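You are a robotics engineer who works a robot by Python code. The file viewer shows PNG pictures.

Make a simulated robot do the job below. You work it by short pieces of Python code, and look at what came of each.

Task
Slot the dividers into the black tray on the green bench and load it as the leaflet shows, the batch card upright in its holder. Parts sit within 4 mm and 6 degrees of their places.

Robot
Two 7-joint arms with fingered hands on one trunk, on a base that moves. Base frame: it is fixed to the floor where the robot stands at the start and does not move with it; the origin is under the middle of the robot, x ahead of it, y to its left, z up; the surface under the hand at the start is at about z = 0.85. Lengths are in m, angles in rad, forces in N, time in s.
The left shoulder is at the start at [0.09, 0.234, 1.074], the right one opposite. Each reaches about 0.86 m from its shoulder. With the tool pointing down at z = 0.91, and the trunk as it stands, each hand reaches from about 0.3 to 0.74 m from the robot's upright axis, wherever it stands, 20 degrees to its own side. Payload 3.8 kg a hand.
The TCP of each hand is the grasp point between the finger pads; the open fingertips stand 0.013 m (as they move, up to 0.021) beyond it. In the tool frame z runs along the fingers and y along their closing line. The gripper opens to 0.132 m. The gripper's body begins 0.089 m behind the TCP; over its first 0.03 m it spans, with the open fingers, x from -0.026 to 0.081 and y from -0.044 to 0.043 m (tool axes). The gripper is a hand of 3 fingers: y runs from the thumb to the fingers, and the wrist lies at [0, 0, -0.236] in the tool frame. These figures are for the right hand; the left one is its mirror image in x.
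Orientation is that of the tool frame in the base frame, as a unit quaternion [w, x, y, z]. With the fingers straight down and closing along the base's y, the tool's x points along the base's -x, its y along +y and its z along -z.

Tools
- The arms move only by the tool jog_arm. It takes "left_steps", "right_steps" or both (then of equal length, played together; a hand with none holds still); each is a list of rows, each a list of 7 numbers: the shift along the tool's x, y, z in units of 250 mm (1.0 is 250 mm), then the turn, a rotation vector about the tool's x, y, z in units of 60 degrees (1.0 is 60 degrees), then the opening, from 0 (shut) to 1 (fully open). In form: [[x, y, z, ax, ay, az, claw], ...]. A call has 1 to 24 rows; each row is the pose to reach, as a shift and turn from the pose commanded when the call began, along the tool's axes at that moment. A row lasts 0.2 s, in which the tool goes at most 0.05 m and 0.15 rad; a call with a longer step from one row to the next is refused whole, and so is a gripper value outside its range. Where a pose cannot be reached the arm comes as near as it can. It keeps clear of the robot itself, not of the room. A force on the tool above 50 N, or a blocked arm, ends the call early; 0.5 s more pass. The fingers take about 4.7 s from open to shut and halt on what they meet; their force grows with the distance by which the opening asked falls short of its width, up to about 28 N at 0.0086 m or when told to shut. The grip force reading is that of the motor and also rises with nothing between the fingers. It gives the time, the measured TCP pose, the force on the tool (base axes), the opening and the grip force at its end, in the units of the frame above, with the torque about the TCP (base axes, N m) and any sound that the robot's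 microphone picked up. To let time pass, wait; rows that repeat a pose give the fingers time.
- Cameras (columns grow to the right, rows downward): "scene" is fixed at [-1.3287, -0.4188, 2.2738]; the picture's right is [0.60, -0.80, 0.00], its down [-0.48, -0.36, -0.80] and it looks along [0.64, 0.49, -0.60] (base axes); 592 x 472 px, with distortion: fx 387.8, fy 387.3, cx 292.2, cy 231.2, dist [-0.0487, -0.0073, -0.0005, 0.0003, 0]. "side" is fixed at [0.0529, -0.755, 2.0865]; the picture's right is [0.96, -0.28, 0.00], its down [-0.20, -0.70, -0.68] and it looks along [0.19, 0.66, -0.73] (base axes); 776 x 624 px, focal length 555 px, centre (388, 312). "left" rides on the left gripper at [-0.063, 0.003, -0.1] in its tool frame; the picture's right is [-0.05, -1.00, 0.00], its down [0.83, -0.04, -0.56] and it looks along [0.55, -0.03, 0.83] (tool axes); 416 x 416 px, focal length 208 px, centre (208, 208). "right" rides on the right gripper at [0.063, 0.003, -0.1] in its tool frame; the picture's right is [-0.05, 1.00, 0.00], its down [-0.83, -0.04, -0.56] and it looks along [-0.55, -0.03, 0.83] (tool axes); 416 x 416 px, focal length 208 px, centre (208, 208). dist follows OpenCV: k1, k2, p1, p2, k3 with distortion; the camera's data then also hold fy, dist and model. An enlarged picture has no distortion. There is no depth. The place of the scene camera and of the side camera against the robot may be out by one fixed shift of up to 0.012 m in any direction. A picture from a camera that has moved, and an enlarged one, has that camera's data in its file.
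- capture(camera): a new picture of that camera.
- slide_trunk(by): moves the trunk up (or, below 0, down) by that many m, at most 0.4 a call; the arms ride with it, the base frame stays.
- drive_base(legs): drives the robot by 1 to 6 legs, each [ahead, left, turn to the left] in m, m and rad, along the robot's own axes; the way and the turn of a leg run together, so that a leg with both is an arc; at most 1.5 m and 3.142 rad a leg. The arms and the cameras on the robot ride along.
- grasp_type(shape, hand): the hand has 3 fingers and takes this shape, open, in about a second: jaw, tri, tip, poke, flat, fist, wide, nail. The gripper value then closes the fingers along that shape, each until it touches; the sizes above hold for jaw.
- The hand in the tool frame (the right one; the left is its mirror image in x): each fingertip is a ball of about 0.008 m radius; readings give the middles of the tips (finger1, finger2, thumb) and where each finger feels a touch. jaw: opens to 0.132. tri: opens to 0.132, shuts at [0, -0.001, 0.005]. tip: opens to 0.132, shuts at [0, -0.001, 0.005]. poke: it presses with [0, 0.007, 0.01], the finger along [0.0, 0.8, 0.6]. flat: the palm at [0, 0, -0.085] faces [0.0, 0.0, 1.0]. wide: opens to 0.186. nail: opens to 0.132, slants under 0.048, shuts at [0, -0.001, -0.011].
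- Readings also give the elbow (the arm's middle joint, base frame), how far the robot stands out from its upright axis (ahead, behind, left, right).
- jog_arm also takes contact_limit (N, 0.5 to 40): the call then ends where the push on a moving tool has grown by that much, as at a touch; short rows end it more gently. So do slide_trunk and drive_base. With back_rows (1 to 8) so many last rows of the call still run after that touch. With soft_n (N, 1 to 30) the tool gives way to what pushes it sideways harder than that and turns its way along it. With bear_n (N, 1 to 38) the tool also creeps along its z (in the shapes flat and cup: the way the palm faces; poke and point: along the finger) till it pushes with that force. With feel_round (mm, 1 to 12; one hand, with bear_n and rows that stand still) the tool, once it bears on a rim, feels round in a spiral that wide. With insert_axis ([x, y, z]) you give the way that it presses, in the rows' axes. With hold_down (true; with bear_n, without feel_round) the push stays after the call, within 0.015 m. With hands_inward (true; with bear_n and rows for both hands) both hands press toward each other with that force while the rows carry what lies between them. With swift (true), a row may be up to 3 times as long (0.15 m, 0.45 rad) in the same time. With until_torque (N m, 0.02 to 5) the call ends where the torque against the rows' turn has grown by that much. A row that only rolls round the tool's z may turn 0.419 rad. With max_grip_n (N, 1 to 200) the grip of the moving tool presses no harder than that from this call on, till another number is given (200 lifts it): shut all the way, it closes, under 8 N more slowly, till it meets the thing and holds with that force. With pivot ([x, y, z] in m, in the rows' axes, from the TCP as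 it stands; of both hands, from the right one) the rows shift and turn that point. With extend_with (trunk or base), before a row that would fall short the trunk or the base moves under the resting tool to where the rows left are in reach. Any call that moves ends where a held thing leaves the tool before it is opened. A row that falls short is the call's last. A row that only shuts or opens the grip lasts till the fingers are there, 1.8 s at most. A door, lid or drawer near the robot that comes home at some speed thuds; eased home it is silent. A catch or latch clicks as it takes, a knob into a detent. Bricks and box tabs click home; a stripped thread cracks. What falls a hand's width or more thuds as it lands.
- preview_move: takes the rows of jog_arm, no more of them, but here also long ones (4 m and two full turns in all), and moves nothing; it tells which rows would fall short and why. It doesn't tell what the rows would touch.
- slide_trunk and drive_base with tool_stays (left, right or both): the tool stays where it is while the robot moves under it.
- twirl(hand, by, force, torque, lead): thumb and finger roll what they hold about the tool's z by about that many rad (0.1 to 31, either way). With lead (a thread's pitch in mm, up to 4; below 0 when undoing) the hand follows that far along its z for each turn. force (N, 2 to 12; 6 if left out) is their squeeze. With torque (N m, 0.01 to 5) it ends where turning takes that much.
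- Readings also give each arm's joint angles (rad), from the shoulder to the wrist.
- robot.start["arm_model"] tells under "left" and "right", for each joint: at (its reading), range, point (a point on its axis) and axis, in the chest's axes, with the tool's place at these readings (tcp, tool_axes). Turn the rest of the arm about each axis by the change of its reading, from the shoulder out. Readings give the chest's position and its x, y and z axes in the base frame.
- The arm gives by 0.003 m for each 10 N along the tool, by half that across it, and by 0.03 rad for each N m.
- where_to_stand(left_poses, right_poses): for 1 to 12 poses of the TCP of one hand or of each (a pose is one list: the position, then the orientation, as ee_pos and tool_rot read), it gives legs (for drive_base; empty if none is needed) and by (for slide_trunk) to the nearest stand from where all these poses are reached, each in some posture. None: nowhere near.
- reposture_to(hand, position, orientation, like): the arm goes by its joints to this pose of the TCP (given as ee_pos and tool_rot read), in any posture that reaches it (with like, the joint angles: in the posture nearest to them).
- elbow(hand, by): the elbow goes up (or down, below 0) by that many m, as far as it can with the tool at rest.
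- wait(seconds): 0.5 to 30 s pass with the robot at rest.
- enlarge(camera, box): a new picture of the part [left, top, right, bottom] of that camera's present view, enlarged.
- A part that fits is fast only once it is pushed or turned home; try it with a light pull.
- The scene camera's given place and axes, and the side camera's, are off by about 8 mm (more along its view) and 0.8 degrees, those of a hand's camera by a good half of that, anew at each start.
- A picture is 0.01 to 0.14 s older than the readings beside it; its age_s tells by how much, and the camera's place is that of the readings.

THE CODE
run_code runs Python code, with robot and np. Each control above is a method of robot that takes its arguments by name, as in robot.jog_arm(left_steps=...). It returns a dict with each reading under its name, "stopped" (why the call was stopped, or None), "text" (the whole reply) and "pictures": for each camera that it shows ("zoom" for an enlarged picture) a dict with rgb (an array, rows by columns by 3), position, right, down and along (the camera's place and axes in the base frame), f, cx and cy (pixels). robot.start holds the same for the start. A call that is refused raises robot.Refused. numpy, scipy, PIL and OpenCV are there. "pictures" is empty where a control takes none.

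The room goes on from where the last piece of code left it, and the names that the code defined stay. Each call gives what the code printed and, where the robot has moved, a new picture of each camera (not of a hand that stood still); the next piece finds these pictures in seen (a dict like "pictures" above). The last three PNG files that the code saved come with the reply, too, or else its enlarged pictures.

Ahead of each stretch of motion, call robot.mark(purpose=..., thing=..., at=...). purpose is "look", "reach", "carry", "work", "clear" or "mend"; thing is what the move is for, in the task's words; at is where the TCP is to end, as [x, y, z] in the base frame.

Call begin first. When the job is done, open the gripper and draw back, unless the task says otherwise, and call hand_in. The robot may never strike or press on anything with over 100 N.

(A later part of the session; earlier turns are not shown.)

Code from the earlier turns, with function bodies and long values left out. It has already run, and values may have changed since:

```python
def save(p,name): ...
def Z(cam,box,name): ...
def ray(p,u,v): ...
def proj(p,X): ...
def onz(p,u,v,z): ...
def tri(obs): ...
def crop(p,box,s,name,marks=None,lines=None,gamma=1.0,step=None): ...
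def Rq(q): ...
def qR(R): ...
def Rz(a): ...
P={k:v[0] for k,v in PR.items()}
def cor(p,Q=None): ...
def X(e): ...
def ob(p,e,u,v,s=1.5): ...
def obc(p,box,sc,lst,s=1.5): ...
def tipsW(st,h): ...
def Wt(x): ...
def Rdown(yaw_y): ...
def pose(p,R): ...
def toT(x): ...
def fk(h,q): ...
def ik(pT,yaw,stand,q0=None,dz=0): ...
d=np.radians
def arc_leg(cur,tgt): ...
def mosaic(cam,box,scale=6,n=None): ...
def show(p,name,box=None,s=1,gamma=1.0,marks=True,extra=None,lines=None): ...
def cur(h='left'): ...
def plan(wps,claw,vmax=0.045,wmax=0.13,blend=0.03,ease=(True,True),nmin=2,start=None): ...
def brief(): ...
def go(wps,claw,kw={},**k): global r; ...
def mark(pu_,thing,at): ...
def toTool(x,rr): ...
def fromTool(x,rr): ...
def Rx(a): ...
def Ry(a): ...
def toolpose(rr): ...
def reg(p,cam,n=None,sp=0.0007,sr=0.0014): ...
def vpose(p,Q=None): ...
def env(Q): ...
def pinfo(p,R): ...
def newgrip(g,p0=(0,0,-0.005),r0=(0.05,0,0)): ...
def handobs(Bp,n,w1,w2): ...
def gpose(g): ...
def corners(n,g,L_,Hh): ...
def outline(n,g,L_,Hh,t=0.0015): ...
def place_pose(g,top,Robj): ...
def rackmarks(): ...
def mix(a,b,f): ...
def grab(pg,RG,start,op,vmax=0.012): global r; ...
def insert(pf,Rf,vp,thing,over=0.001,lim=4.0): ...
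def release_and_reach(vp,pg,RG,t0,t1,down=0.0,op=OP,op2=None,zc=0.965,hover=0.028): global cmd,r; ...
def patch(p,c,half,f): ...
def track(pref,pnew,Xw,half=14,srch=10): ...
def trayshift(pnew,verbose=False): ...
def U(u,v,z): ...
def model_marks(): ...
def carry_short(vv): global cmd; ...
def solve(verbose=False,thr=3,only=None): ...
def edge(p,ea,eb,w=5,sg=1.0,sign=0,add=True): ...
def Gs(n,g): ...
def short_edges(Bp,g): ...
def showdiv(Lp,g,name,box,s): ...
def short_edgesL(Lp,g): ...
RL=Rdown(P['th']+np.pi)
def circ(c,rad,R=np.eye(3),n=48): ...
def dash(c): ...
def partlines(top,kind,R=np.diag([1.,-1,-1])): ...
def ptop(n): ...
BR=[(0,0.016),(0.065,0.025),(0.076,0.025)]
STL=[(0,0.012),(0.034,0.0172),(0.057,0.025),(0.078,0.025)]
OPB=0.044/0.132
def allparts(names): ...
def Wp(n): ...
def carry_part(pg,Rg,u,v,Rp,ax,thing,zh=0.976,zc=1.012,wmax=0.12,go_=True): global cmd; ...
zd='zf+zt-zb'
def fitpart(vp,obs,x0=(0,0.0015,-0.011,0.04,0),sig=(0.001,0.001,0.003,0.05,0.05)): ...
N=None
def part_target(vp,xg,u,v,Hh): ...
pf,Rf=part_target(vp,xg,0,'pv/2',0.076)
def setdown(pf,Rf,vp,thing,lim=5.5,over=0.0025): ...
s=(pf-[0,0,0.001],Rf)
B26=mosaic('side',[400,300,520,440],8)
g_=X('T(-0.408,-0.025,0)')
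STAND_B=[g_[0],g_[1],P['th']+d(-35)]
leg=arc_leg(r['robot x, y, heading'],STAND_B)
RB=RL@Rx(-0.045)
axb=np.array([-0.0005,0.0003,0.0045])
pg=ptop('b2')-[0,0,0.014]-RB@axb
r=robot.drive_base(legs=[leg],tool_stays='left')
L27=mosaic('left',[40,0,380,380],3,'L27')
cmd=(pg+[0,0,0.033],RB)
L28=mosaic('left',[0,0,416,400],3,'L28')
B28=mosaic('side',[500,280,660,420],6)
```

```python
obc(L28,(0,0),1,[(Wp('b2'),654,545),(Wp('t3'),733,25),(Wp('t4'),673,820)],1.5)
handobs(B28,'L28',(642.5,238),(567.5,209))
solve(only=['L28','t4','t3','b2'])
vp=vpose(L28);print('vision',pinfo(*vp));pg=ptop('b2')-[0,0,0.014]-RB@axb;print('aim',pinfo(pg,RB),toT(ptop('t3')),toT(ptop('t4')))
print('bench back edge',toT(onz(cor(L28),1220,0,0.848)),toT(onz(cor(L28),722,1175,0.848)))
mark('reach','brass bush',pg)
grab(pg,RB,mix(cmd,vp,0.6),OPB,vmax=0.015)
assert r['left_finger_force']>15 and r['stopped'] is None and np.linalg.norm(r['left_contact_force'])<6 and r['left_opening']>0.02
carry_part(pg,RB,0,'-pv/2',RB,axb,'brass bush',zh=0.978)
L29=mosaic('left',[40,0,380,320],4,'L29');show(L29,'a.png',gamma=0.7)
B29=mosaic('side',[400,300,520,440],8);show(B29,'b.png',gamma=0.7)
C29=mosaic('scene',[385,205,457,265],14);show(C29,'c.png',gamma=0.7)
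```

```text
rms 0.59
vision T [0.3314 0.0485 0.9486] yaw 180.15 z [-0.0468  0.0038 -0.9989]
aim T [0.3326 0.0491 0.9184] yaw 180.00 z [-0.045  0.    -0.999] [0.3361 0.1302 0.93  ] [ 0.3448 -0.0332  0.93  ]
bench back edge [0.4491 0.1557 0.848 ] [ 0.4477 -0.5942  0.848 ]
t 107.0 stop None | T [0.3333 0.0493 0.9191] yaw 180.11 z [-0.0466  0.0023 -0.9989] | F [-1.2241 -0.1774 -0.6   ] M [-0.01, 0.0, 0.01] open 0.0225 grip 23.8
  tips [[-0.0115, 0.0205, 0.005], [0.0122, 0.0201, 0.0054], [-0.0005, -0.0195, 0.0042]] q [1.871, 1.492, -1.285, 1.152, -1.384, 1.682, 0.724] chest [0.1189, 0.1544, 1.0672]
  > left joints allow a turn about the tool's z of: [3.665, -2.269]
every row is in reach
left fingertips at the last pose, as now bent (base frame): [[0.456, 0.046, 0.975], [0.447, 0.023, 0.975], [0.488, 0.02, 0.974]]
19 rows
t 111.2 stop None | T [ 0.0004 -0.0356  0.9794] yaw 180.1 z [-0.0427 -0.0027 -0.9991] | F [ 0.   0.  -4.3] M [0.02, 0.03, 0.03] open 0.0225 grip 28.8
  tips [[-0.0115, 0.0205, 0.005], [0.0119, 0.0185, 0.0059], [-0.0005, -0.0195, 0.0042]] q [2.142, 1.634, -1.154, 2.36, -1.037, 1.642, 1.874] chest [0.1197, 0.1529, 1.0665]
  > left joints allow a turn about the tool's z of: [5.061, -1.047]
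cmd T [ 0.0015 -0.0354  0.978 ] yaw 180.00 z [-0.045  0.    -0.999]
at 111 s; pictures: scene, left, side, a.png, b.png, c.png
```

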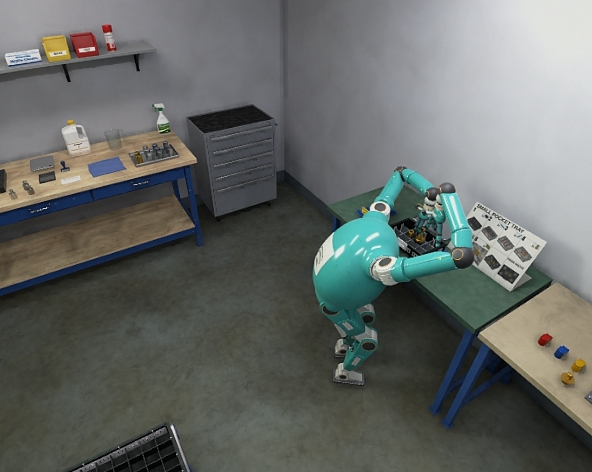

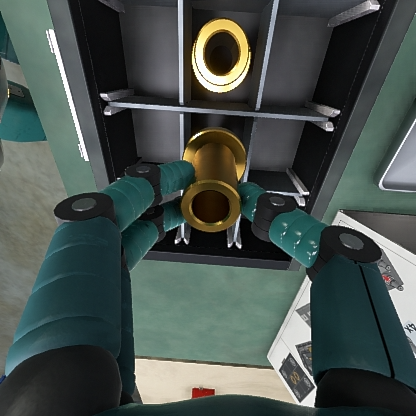

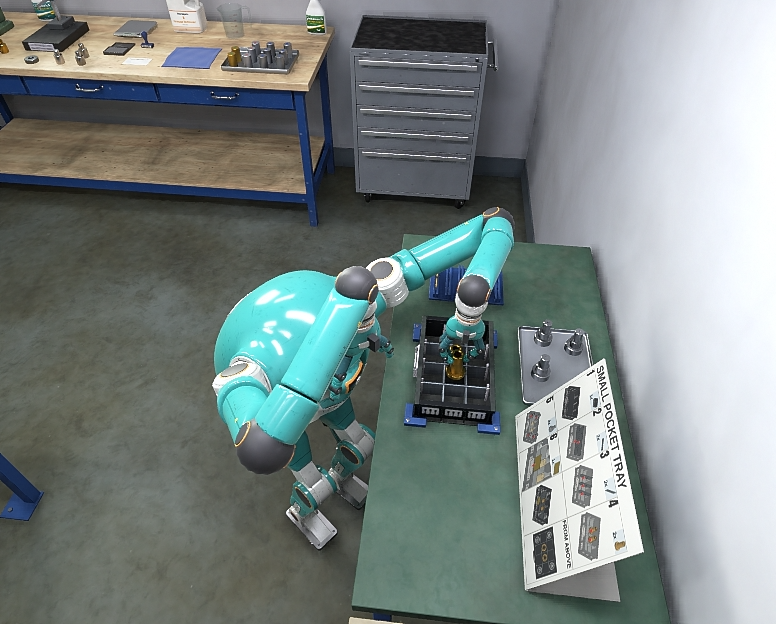

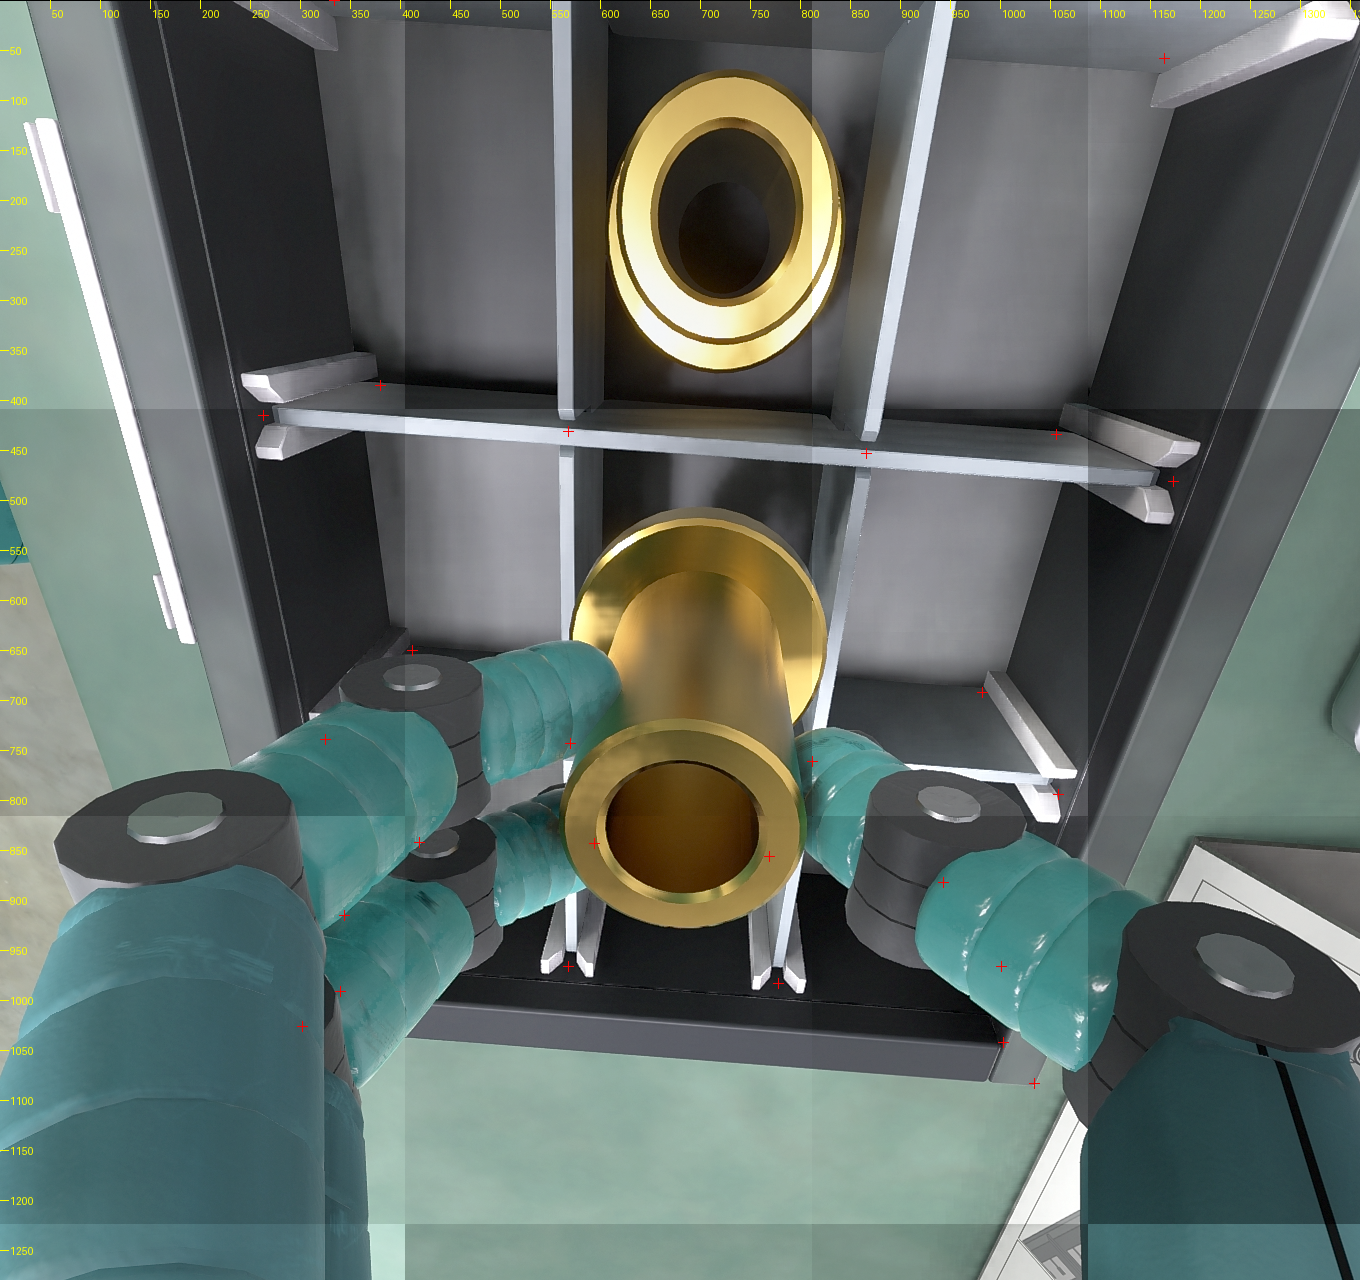

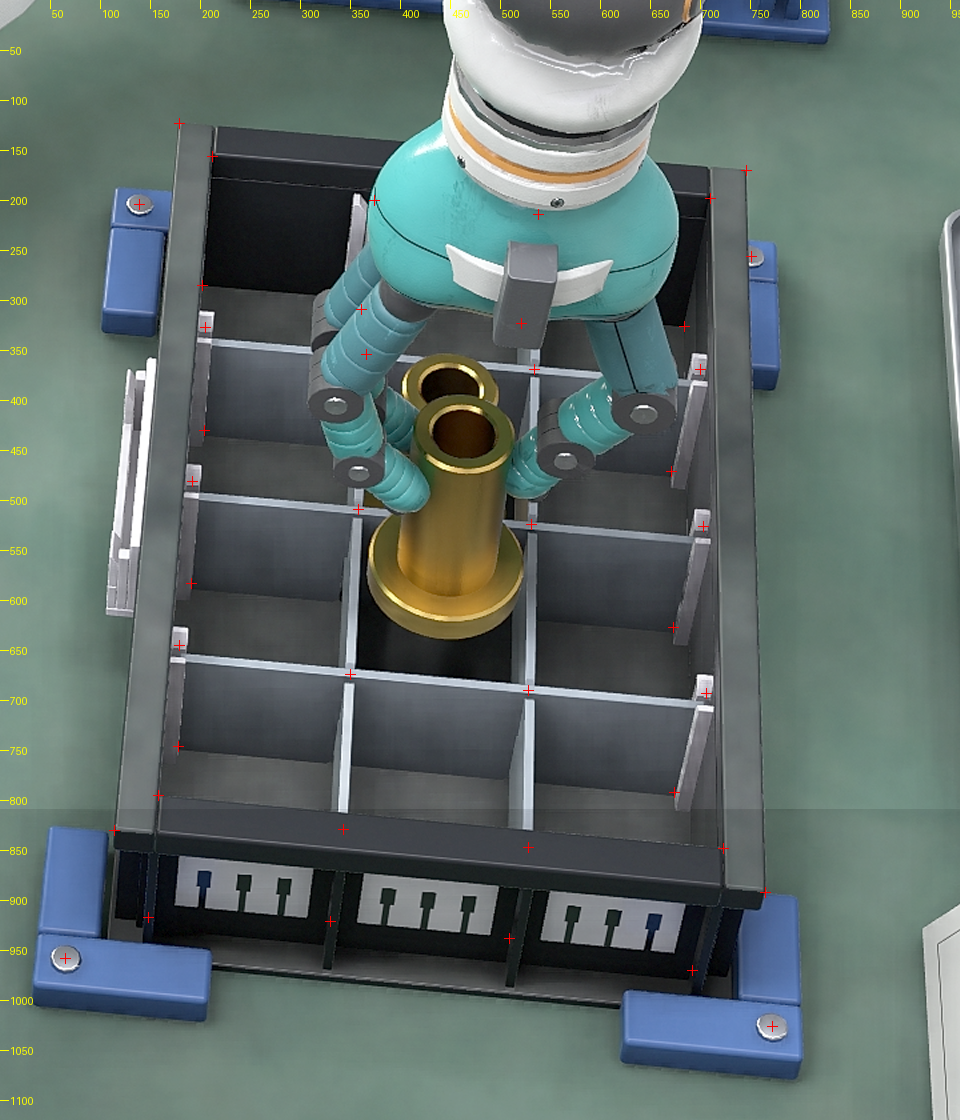

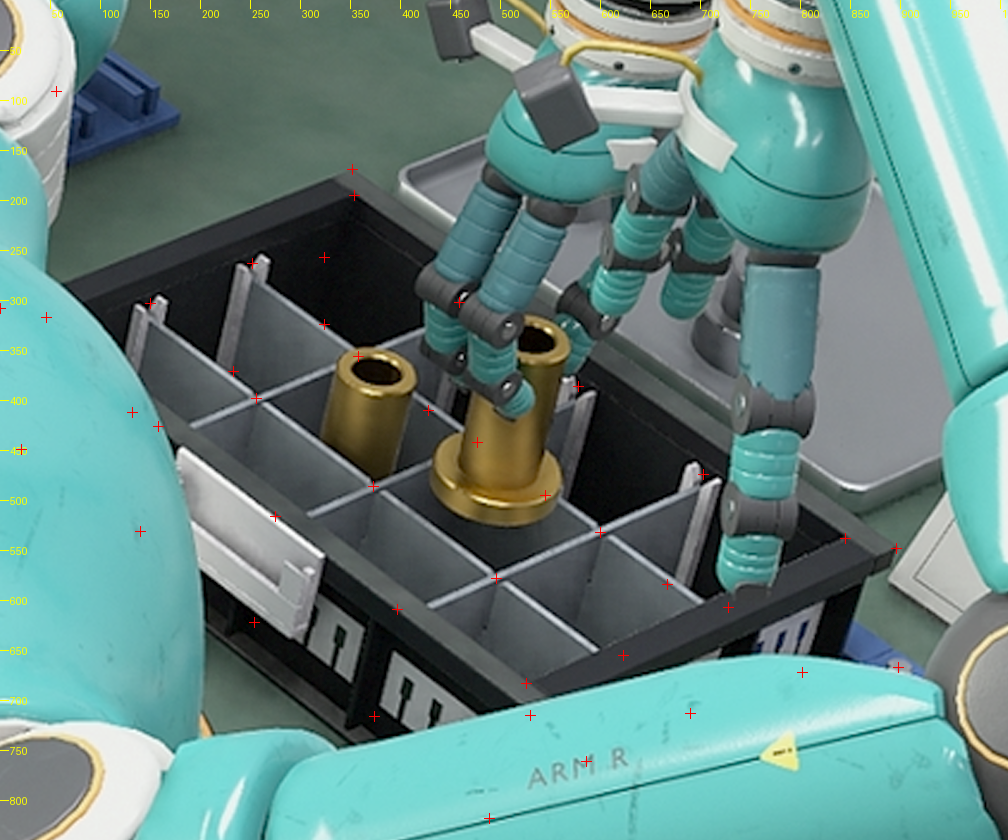

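```python
obc(L29,(0,0),1,[(U('-bi+rd/2',0,'zrib'),262,417),(U('bi-rd/2',0,'zrib'),1170,483),(U('-pu','-ai+rd/2','zrib'),567,969),(U('pu','-ai+rd/2','zrib'),778.5,985),(U('-pu',0,zd),567,434),(U('pu',0,zd),866,456),(U('Bw','-A','zr'),1034,1085),(U('bi-rd/2','-pv','zrib'),1054,795)])
handobs(B29,'L29',(557,202.5),(461,162))
solve(only=['L29'])
vp=vpose(L29);print(pinfo(*vp))
xg=fitpart(vp,[(L29,0.001,0.016,(559,718,807,N)),(L29,0.065,0.025,(569,518,827,N)),(L29,0.075,0.025,(N,506,N,N)),(B29,0.001,0.016,(413,395,515,474)),(B29,0.066,0.025,(N,N,524,N)),(B29,0.075,0.025,(367,N,N,639)),(C29,0.066,0.025,(N,N,562,N)),(C29,0.075,0.025,(429,N,N,526))])
pf,Rf=part_target(vp,xg,0,'-pv/2',0.076)
```

```text
rms 0.61
T [ 0.0026 -0.0348  0.9787] yaw 180.08 z [-0.0435 -0.0005 -0.9991]
res [ 0.1  0.1  0.  -0.2  0.1  0.4  0.2  0.  -0.2  0.  -0.3 -0.1  0.5  0.3 -0.8 -0.7  0.3 -0.3  1.7  0.5  0.3  0.2]
in hand [-0.0003  0.0032 -0.0095  0.053   0.008 ]
top [-0.0001 -0.0345  0.9883] base [ 0.0006 -0.0352  0.9113]
pocket [ 0.001  -0.0349  0.9283] final T [ 0.0037 -0.0351  0.9187] yaw 180.11 z [-0.0529  0.0079 -0.9986]
at 111 s; pictures: none, as the robot has not moved
```

```python
setdown(pf,Rf,vp,'brass bush')
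B30=mosaic('side',[400,300,520,440],8);show(B30,'b.png',gamma=0.7,lines=partlines(X(U(0,'-pv/2','zf+0.076')),BR[:1]))
C30=mosaic('scene',[385,205,457,265],14);show(C30,'c.png',gamma=0.7,marks=False,lines=partlines(X(U(0,'-pv/2','zf+0.076')),BR[:1])+partlines(X(U(0,'pv/2','zf+0.076')),BR[:1]))
```

```text
15 rows
t 114.4 stop None | T [ 0.0032 -0.0357  0.9184] yaw 180.01 z [-0.0521  0.0013 -0.9986] | F [-0.4627 -0.1896  0.7   ] M [0.03, 0.02, -0.01] open 0.0225 grip 27.9
  tips [[-0.0115, 0.0205, 0.005], [0.0119, 0.0185, 0.0059], [0.0, -0.0171, 0.004]] q [1.997, 1.628, -1.211, 2.429, -1.197, 1.517, 1.883] chest [0.1196, 0.153, 1.0666]
  > left joints allow a turn about the tool's z of: [4.887, -1.047]
at 114 s; pictures: scene, left, side, b.png, c.png
```

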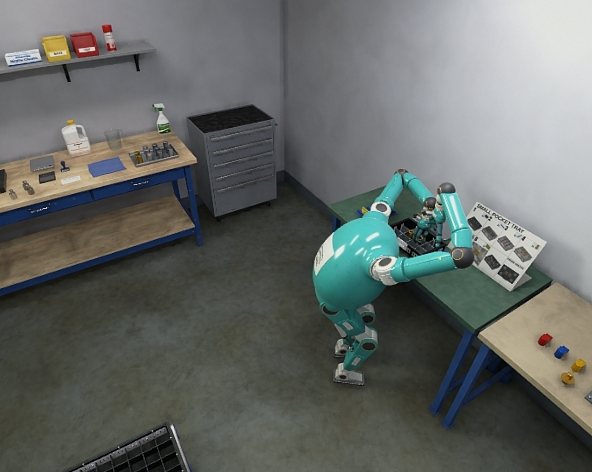

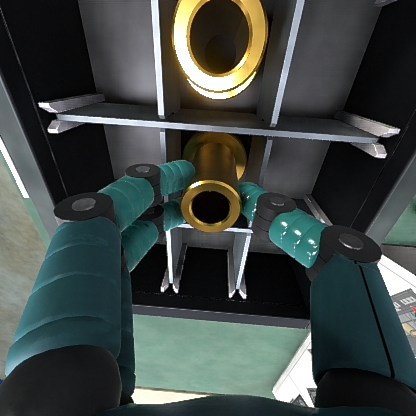

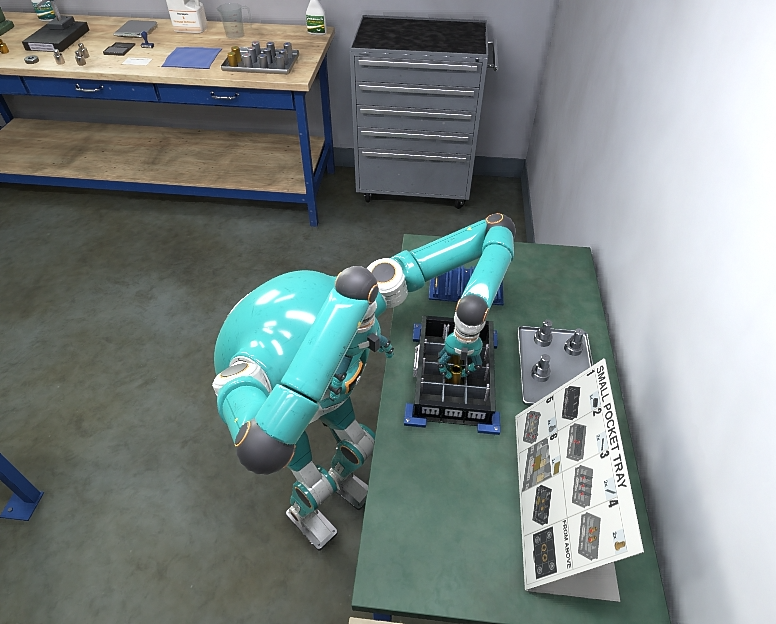

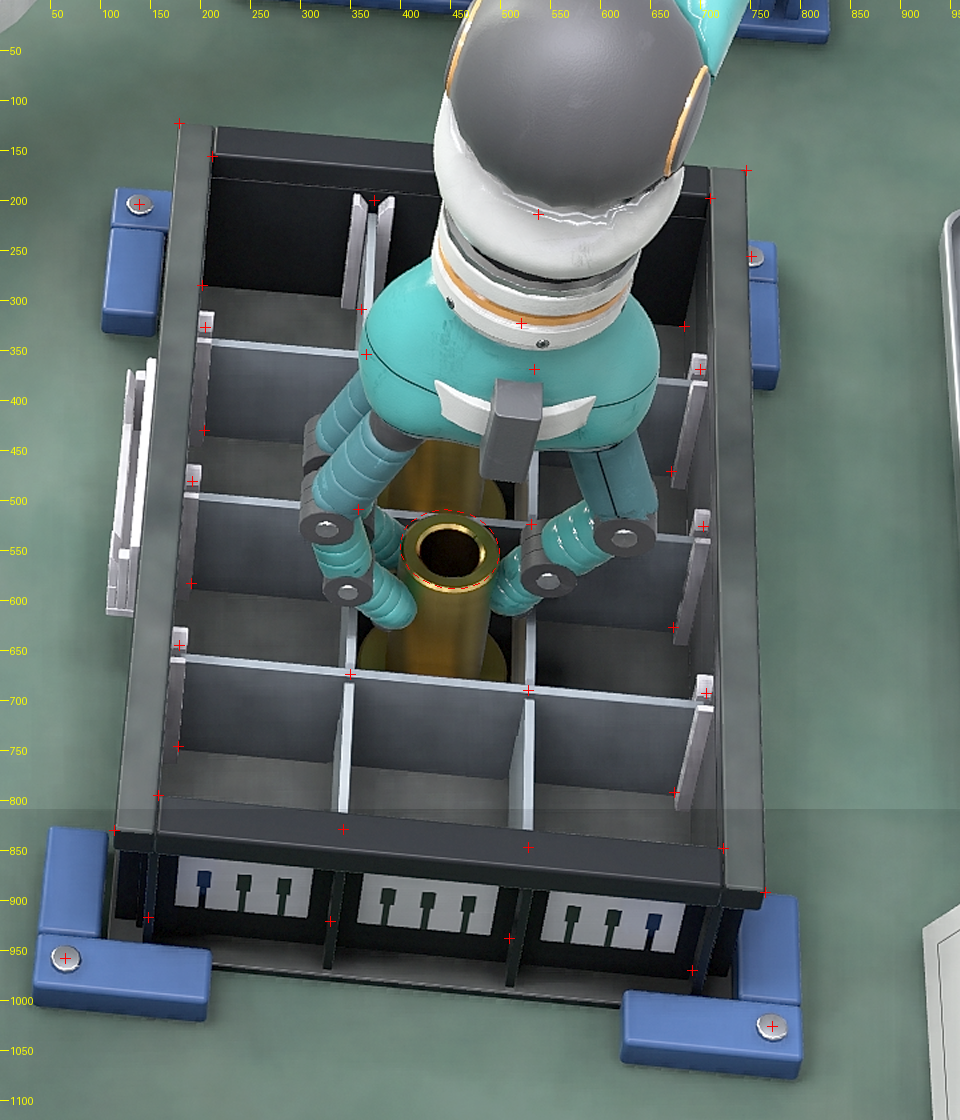

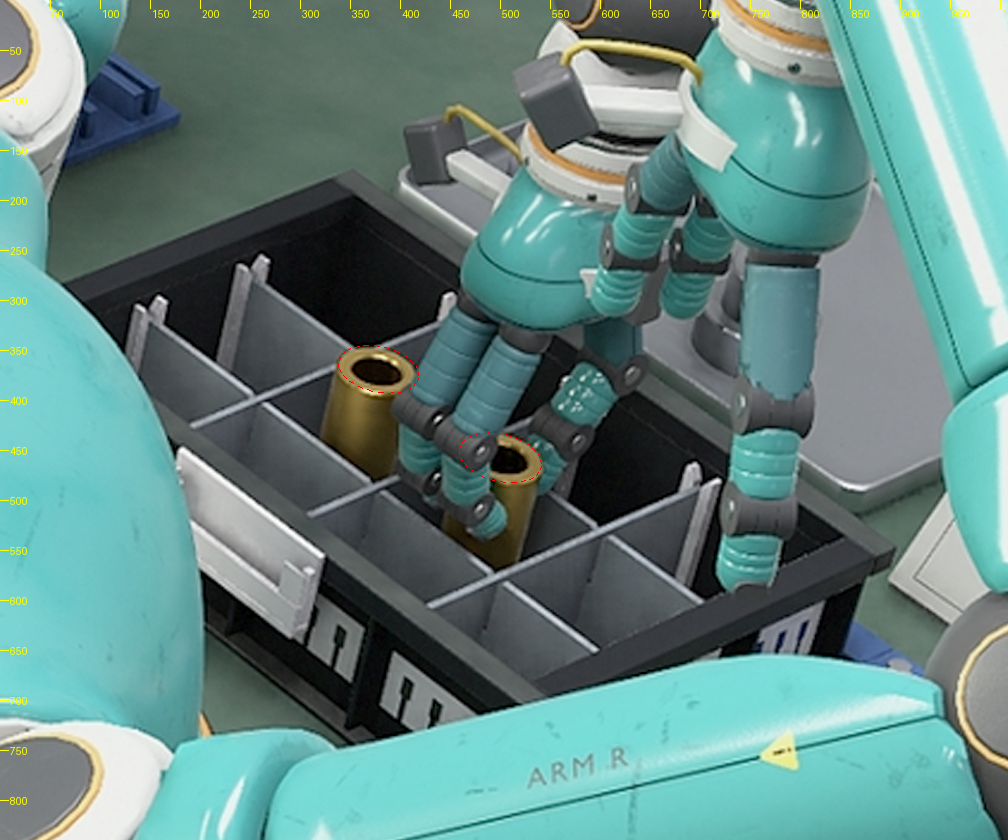

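```python
OPS=0.036/0.132
def RY(deg,t=0.05): return Rdown(P['th']+d(deg))@Rx(-t)
axs=np.array([-0.0003,0.0022,0.0045])
Rg=RY(180);pg=ptop('t4')-[0,0,0.012]-Rg@axs
release_and_reach((pf-[0,0,0.001],Rf),pg,Rg,'brass bush','steel shaft',op=OPS,zc=0.978,hover=0.031)
L31=mosaic('left',[60,0,380,330],3,'L31');show(L31,'a.png',gamma=0.7,lines=partlines(ptop('t4'),STL),extra=[ptop(n) for n in ['t3','t1','t4']]);print(pinfo(*vpose(L31)))
B31=mosaic('side',[400,280,660,440],5);show(B31,'b.png',gamma=0.7,lines=partlines(X(U(0,'-pv/2','zf+0.076')),BR[:1]))
```

```text
t 116.8 stop None | T [ 0.0031 -0.0355  0.9184] yaw 180.11 z [-0.0493  0.0018 -0.9988] | F [ 0.9845 -0.0289 -0.6   ] M [0.0, 0.01, 0.03] open 0.039 grip 0.0
  tips [[-0.012, 0.0254, 0.0046], [0.0115, 0.0258, 0.0049], [-0.0005, -0.0292, 0.0039]] q [1.997, 1.628, -1.21, 2.429, -1.196, 1.52, 1.883] chest [0.1193, 0.1531, 1.0666]
  > left joints allow a turn about the tool's z of: [4.887, -1.047]
13 rows
t 119.9 stop None | T [ 0.3458 -0.0351  0.9516] yaw 180.01 z [-0.0505  0.0001 -0.9987] | F [0.1259 0.4839 0.    ] M [0.03, -0.03, -0.01] open 0.0367 grip 0.1
  tips [[-0.012, 0.0254, 0.0046], [0.0115, 0.0258, 0.0049], [-0.0003, -0.0271, 0.0046]] q [2.007, 1.234, -1.267, 0.88, -1.459, 1.791, 0.733] chest [0.1192, 0.1517, 1.0649]
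  > left joints allow a turn about the tool's z of: [3.665, -2.269]
cmd T [ 0.3472 -0.0335  0.9534] yaw 180.00 z [-0.05    0.     -0.9988]
T [ 0.3457 -0.035   0.9517] yaw 180.04 z [-0.0513 -0.0006 -0.9987]
at 120 s; pictures: scene, left, side, a.png, b.png
```

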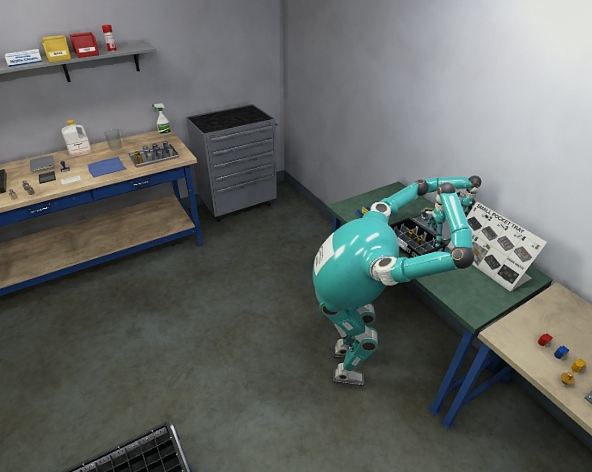

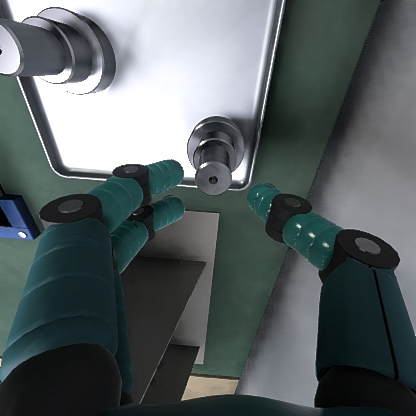

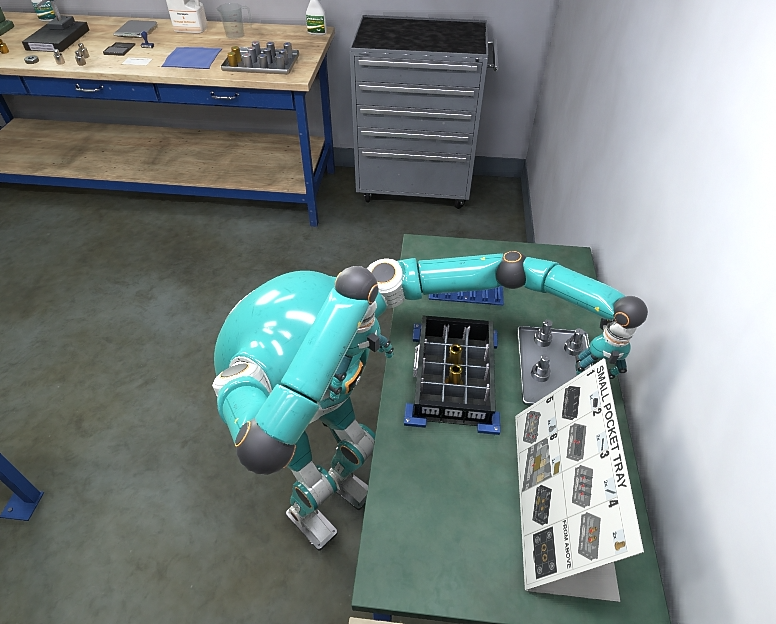

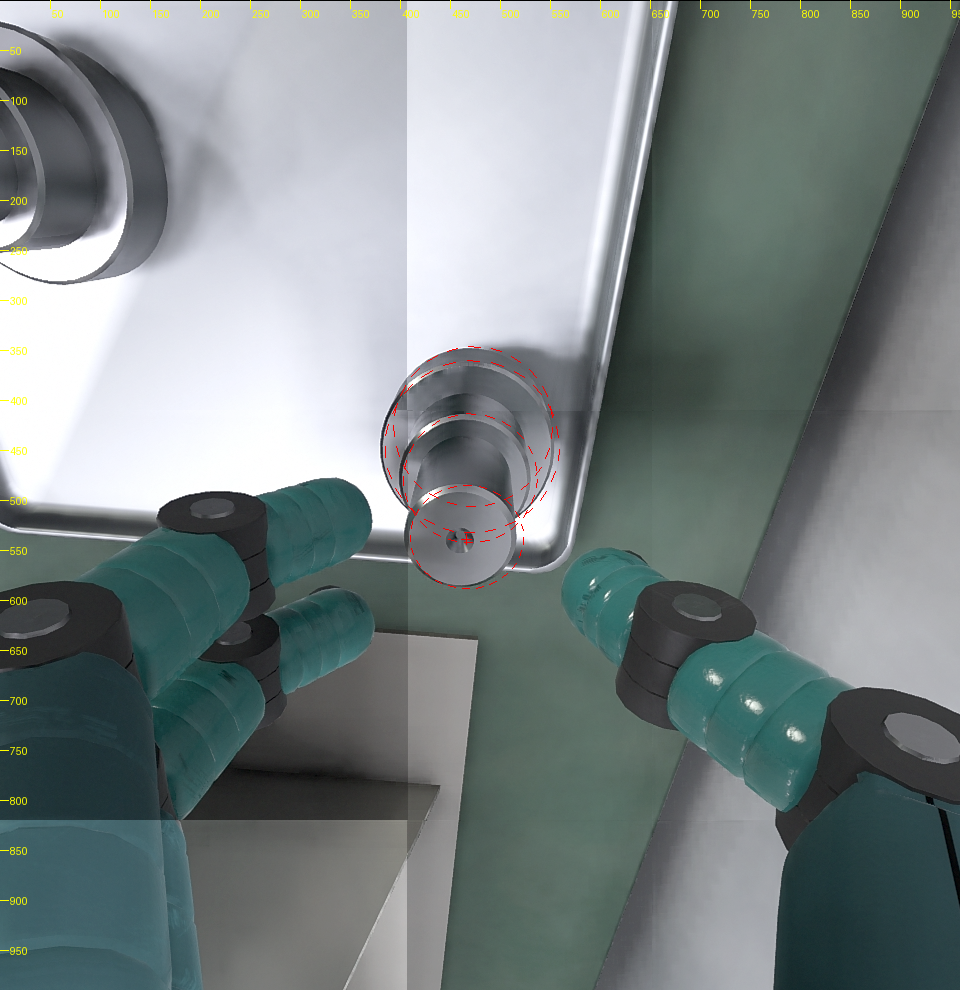

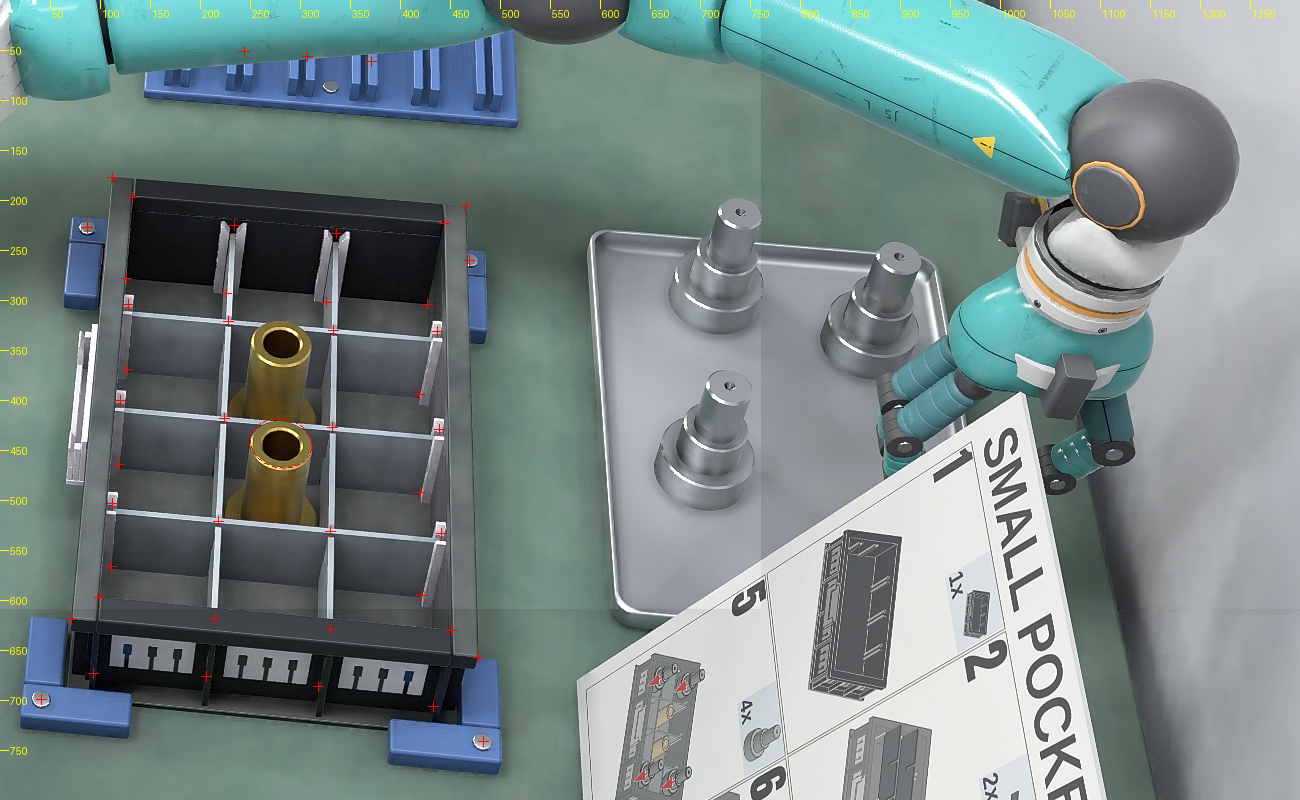

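```python
ob(L31,Wp('t4'),460,540.5,1);handobs(B31,'L31',(1102.5,330),(1037.5,304.5))
solve(only=['L31'])
vp=vpose(L31);print('vision',pinfo(*vp));print('aim',pinfo(pg,Rg))
mark('reach','steel shaft',pg)
grab(pg,Rg,mix(cmd,vp,0.6),OPS,vmax=0.015)
L32=mosaic('left',[60,60,360,320],4,'L32');show(L32,'a.png',gamma=0.7,marks=False,lines=partlines(ptop('t4'),STL))
```

```text
rms 0.41
vision T [ 0.3471 -0.0349  0.9514] yaw 180.07 z [-0.0512 -0.0002 -0.9987]
aim T [ 0.3472 -0.0335  0.9224] yaw 180.00 z [-0.05    0.     -0.9988]
t 122.6 stop None | T [ 0.346  -0.0338  0.9214] yaw 180.11 z [-0.0504  0.0001 -0.9987] | F [-0.4247 -0.2821  0.1   ] M [-0.04, -0.02, 0.01] open 0.0181 grip 19.3
  tips [[-0.0119, 0.0166, 0.0056], [0.0122, 0.014, 0.0041], [0.0002, -0.0149, 0.003]] q [1.944, 1.246, -1.264, 0.925, -1.45, 1.731, 0.75] chest [0.1192, 0.1516, 1.0649]
  > left joints allow a turn about the tool's z of: [3.665, -2.269]
at 123 s; pictures: scene, left, side, a.png
```

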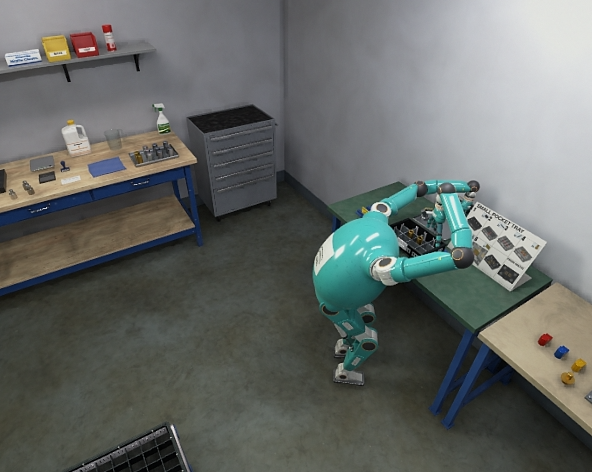

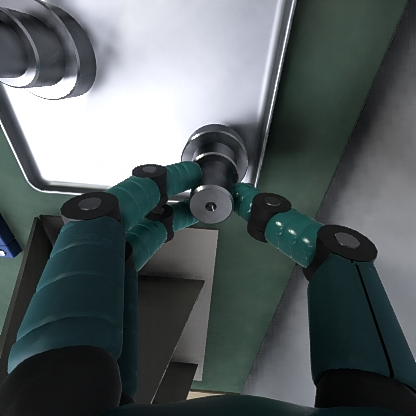

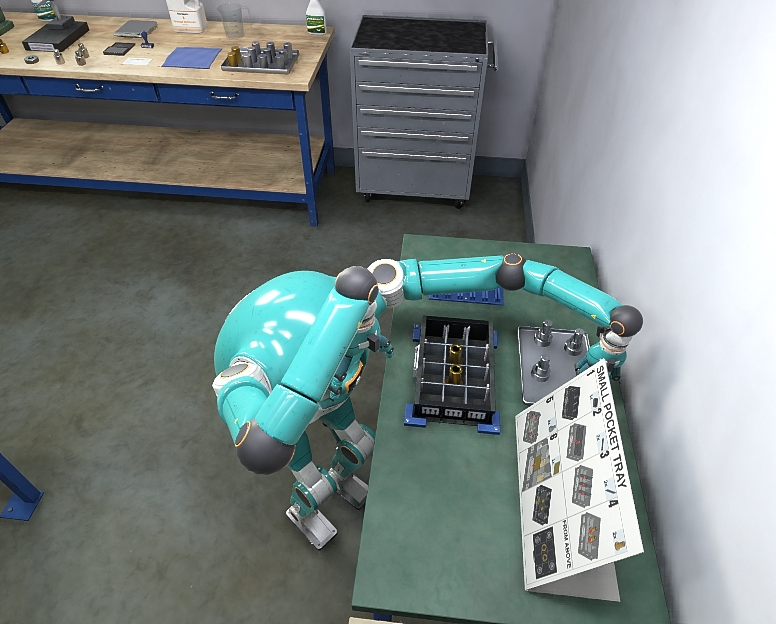

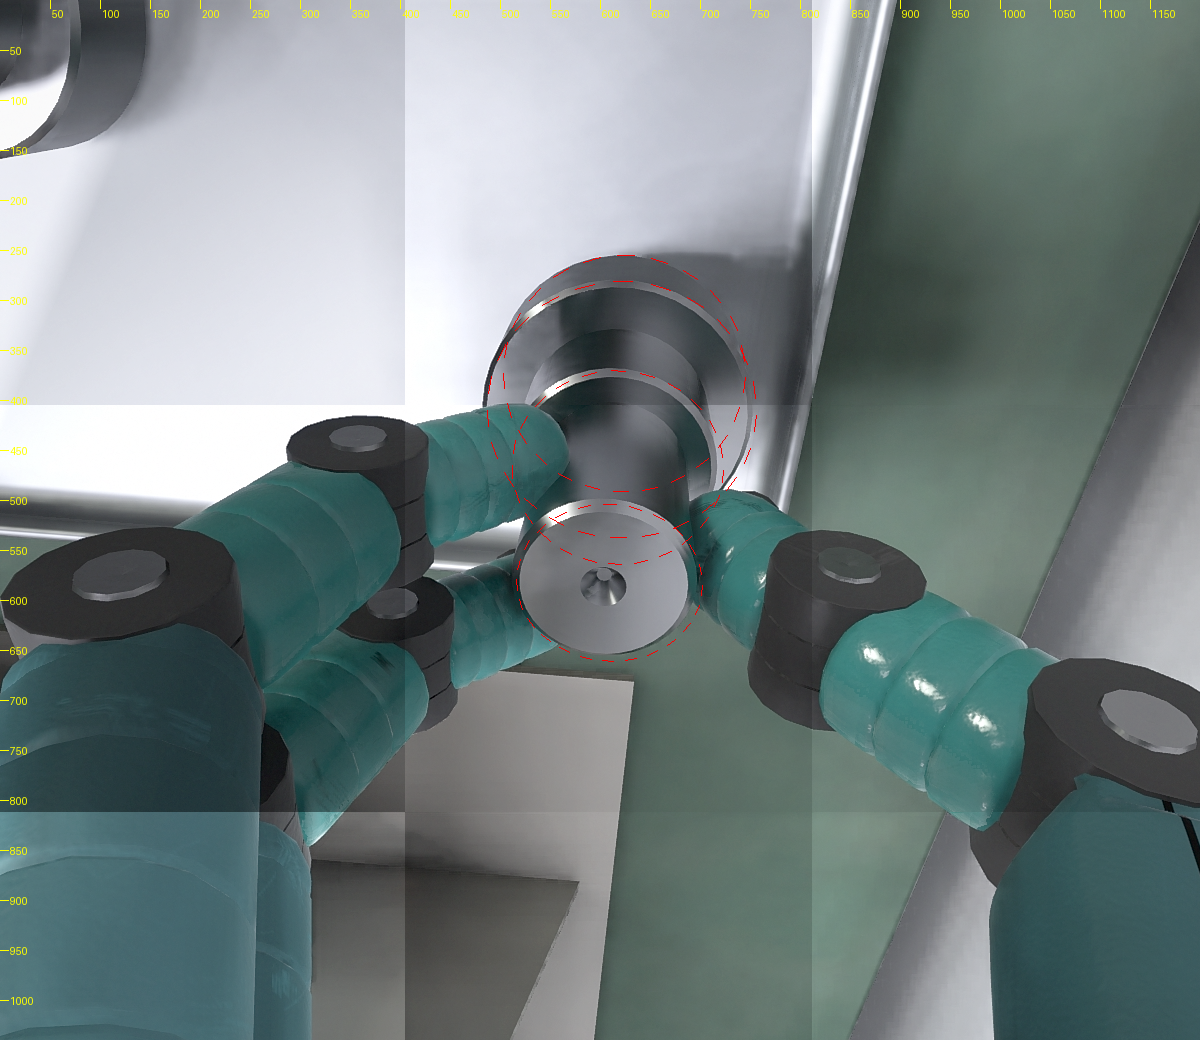

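```python
CU,CV=0.0586,0.1017
def carry_part(pg,Rg,u,v,Rp,ax,thing,zh=1.001,zc=1.016,wmax=0.12,via=[]):
    global cmd
    ph=X(U(u,v,zh))-(Rp@ax)*[1,1,0]
    wps=[([pg[0],pg[1],zc],Rg)]+via+[([ph[0],ph[1],zc-0.002],Rp),(ph,Rp)]
    rows=plan(wps,0.0,vmax=0.027,wmax=wmax,blend=0.03,start=(pg,Rg));t=robot.preview_move(left_steps=rows)['text'];print(t)
    assert t.startswith('every row')
    mark('carry',thing,[ph[0],ph[1],0.922])
    go(wps,0.0,vmax=0.027,wmax=wmax,blend=0.03,start=(pg,Rg));cmd=(ph,Rp);print('cmd',pinfo(*cmd))
axs=np.array([-0.0003,0.003,0.0045])
carry_part(pg,Rg,CU,-CV,RY(133),axs,'steel shaft',via=[(X('T(0.2,-0.045,1.016)'),RY(162))])
def pics3(n,sbox=[400,290,530,440],cbox=[380,200,460,265]):
    a=mosaic('left',[20,0,400,320],3.5,n);show(a,'a.png',gamma=0.7)
    b=mosaic('side',sbox,8);show(b,'b.png',gamma=0.7)
    c=mosaic('scene',cbox,12);show(c,'c.png',gamma=0.7)
    return a,b,c
L33,B33,C33=pics3('L33')
```

```text
every row is in reach
left fingertips at the last pose, as now bent (base frame): [[0.504, -0.041, 0.997], [0.482, -0.051, 0.998], [0.503, -0.074, 0.997]]
17 rows
t 126.5 stop None | T [ 0.0614 -0.1035  1.0025] yaw 132.9 z [-0.037   0.0356 -0.9987] | F [-0.4035 -0.5976 -6.1   ] M [-0.03, -0.02, -0.01] open 0.017 grip 28.4
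  tips [[-0.0119, 0.0166, 0.0056], [0.0124, 0.013, 0.0042], [0.0002, -0.0149, 0.003]] q [2.105, 1.367, -1.112, 2.002, -1.143, 1.803, 0.981] chest [0.1193, 0.1527, 1.0664]
  > left joints allow a turn about the tool's z of: [4.014, -2.094]
cmd T [ 0.0615 -0.1053  1.001 ] yaw 133.00 z [-0.0341  0.0366 -0.9988]
at 126 s; pictures: scene, left, side, a.png, b.png, c.png
```

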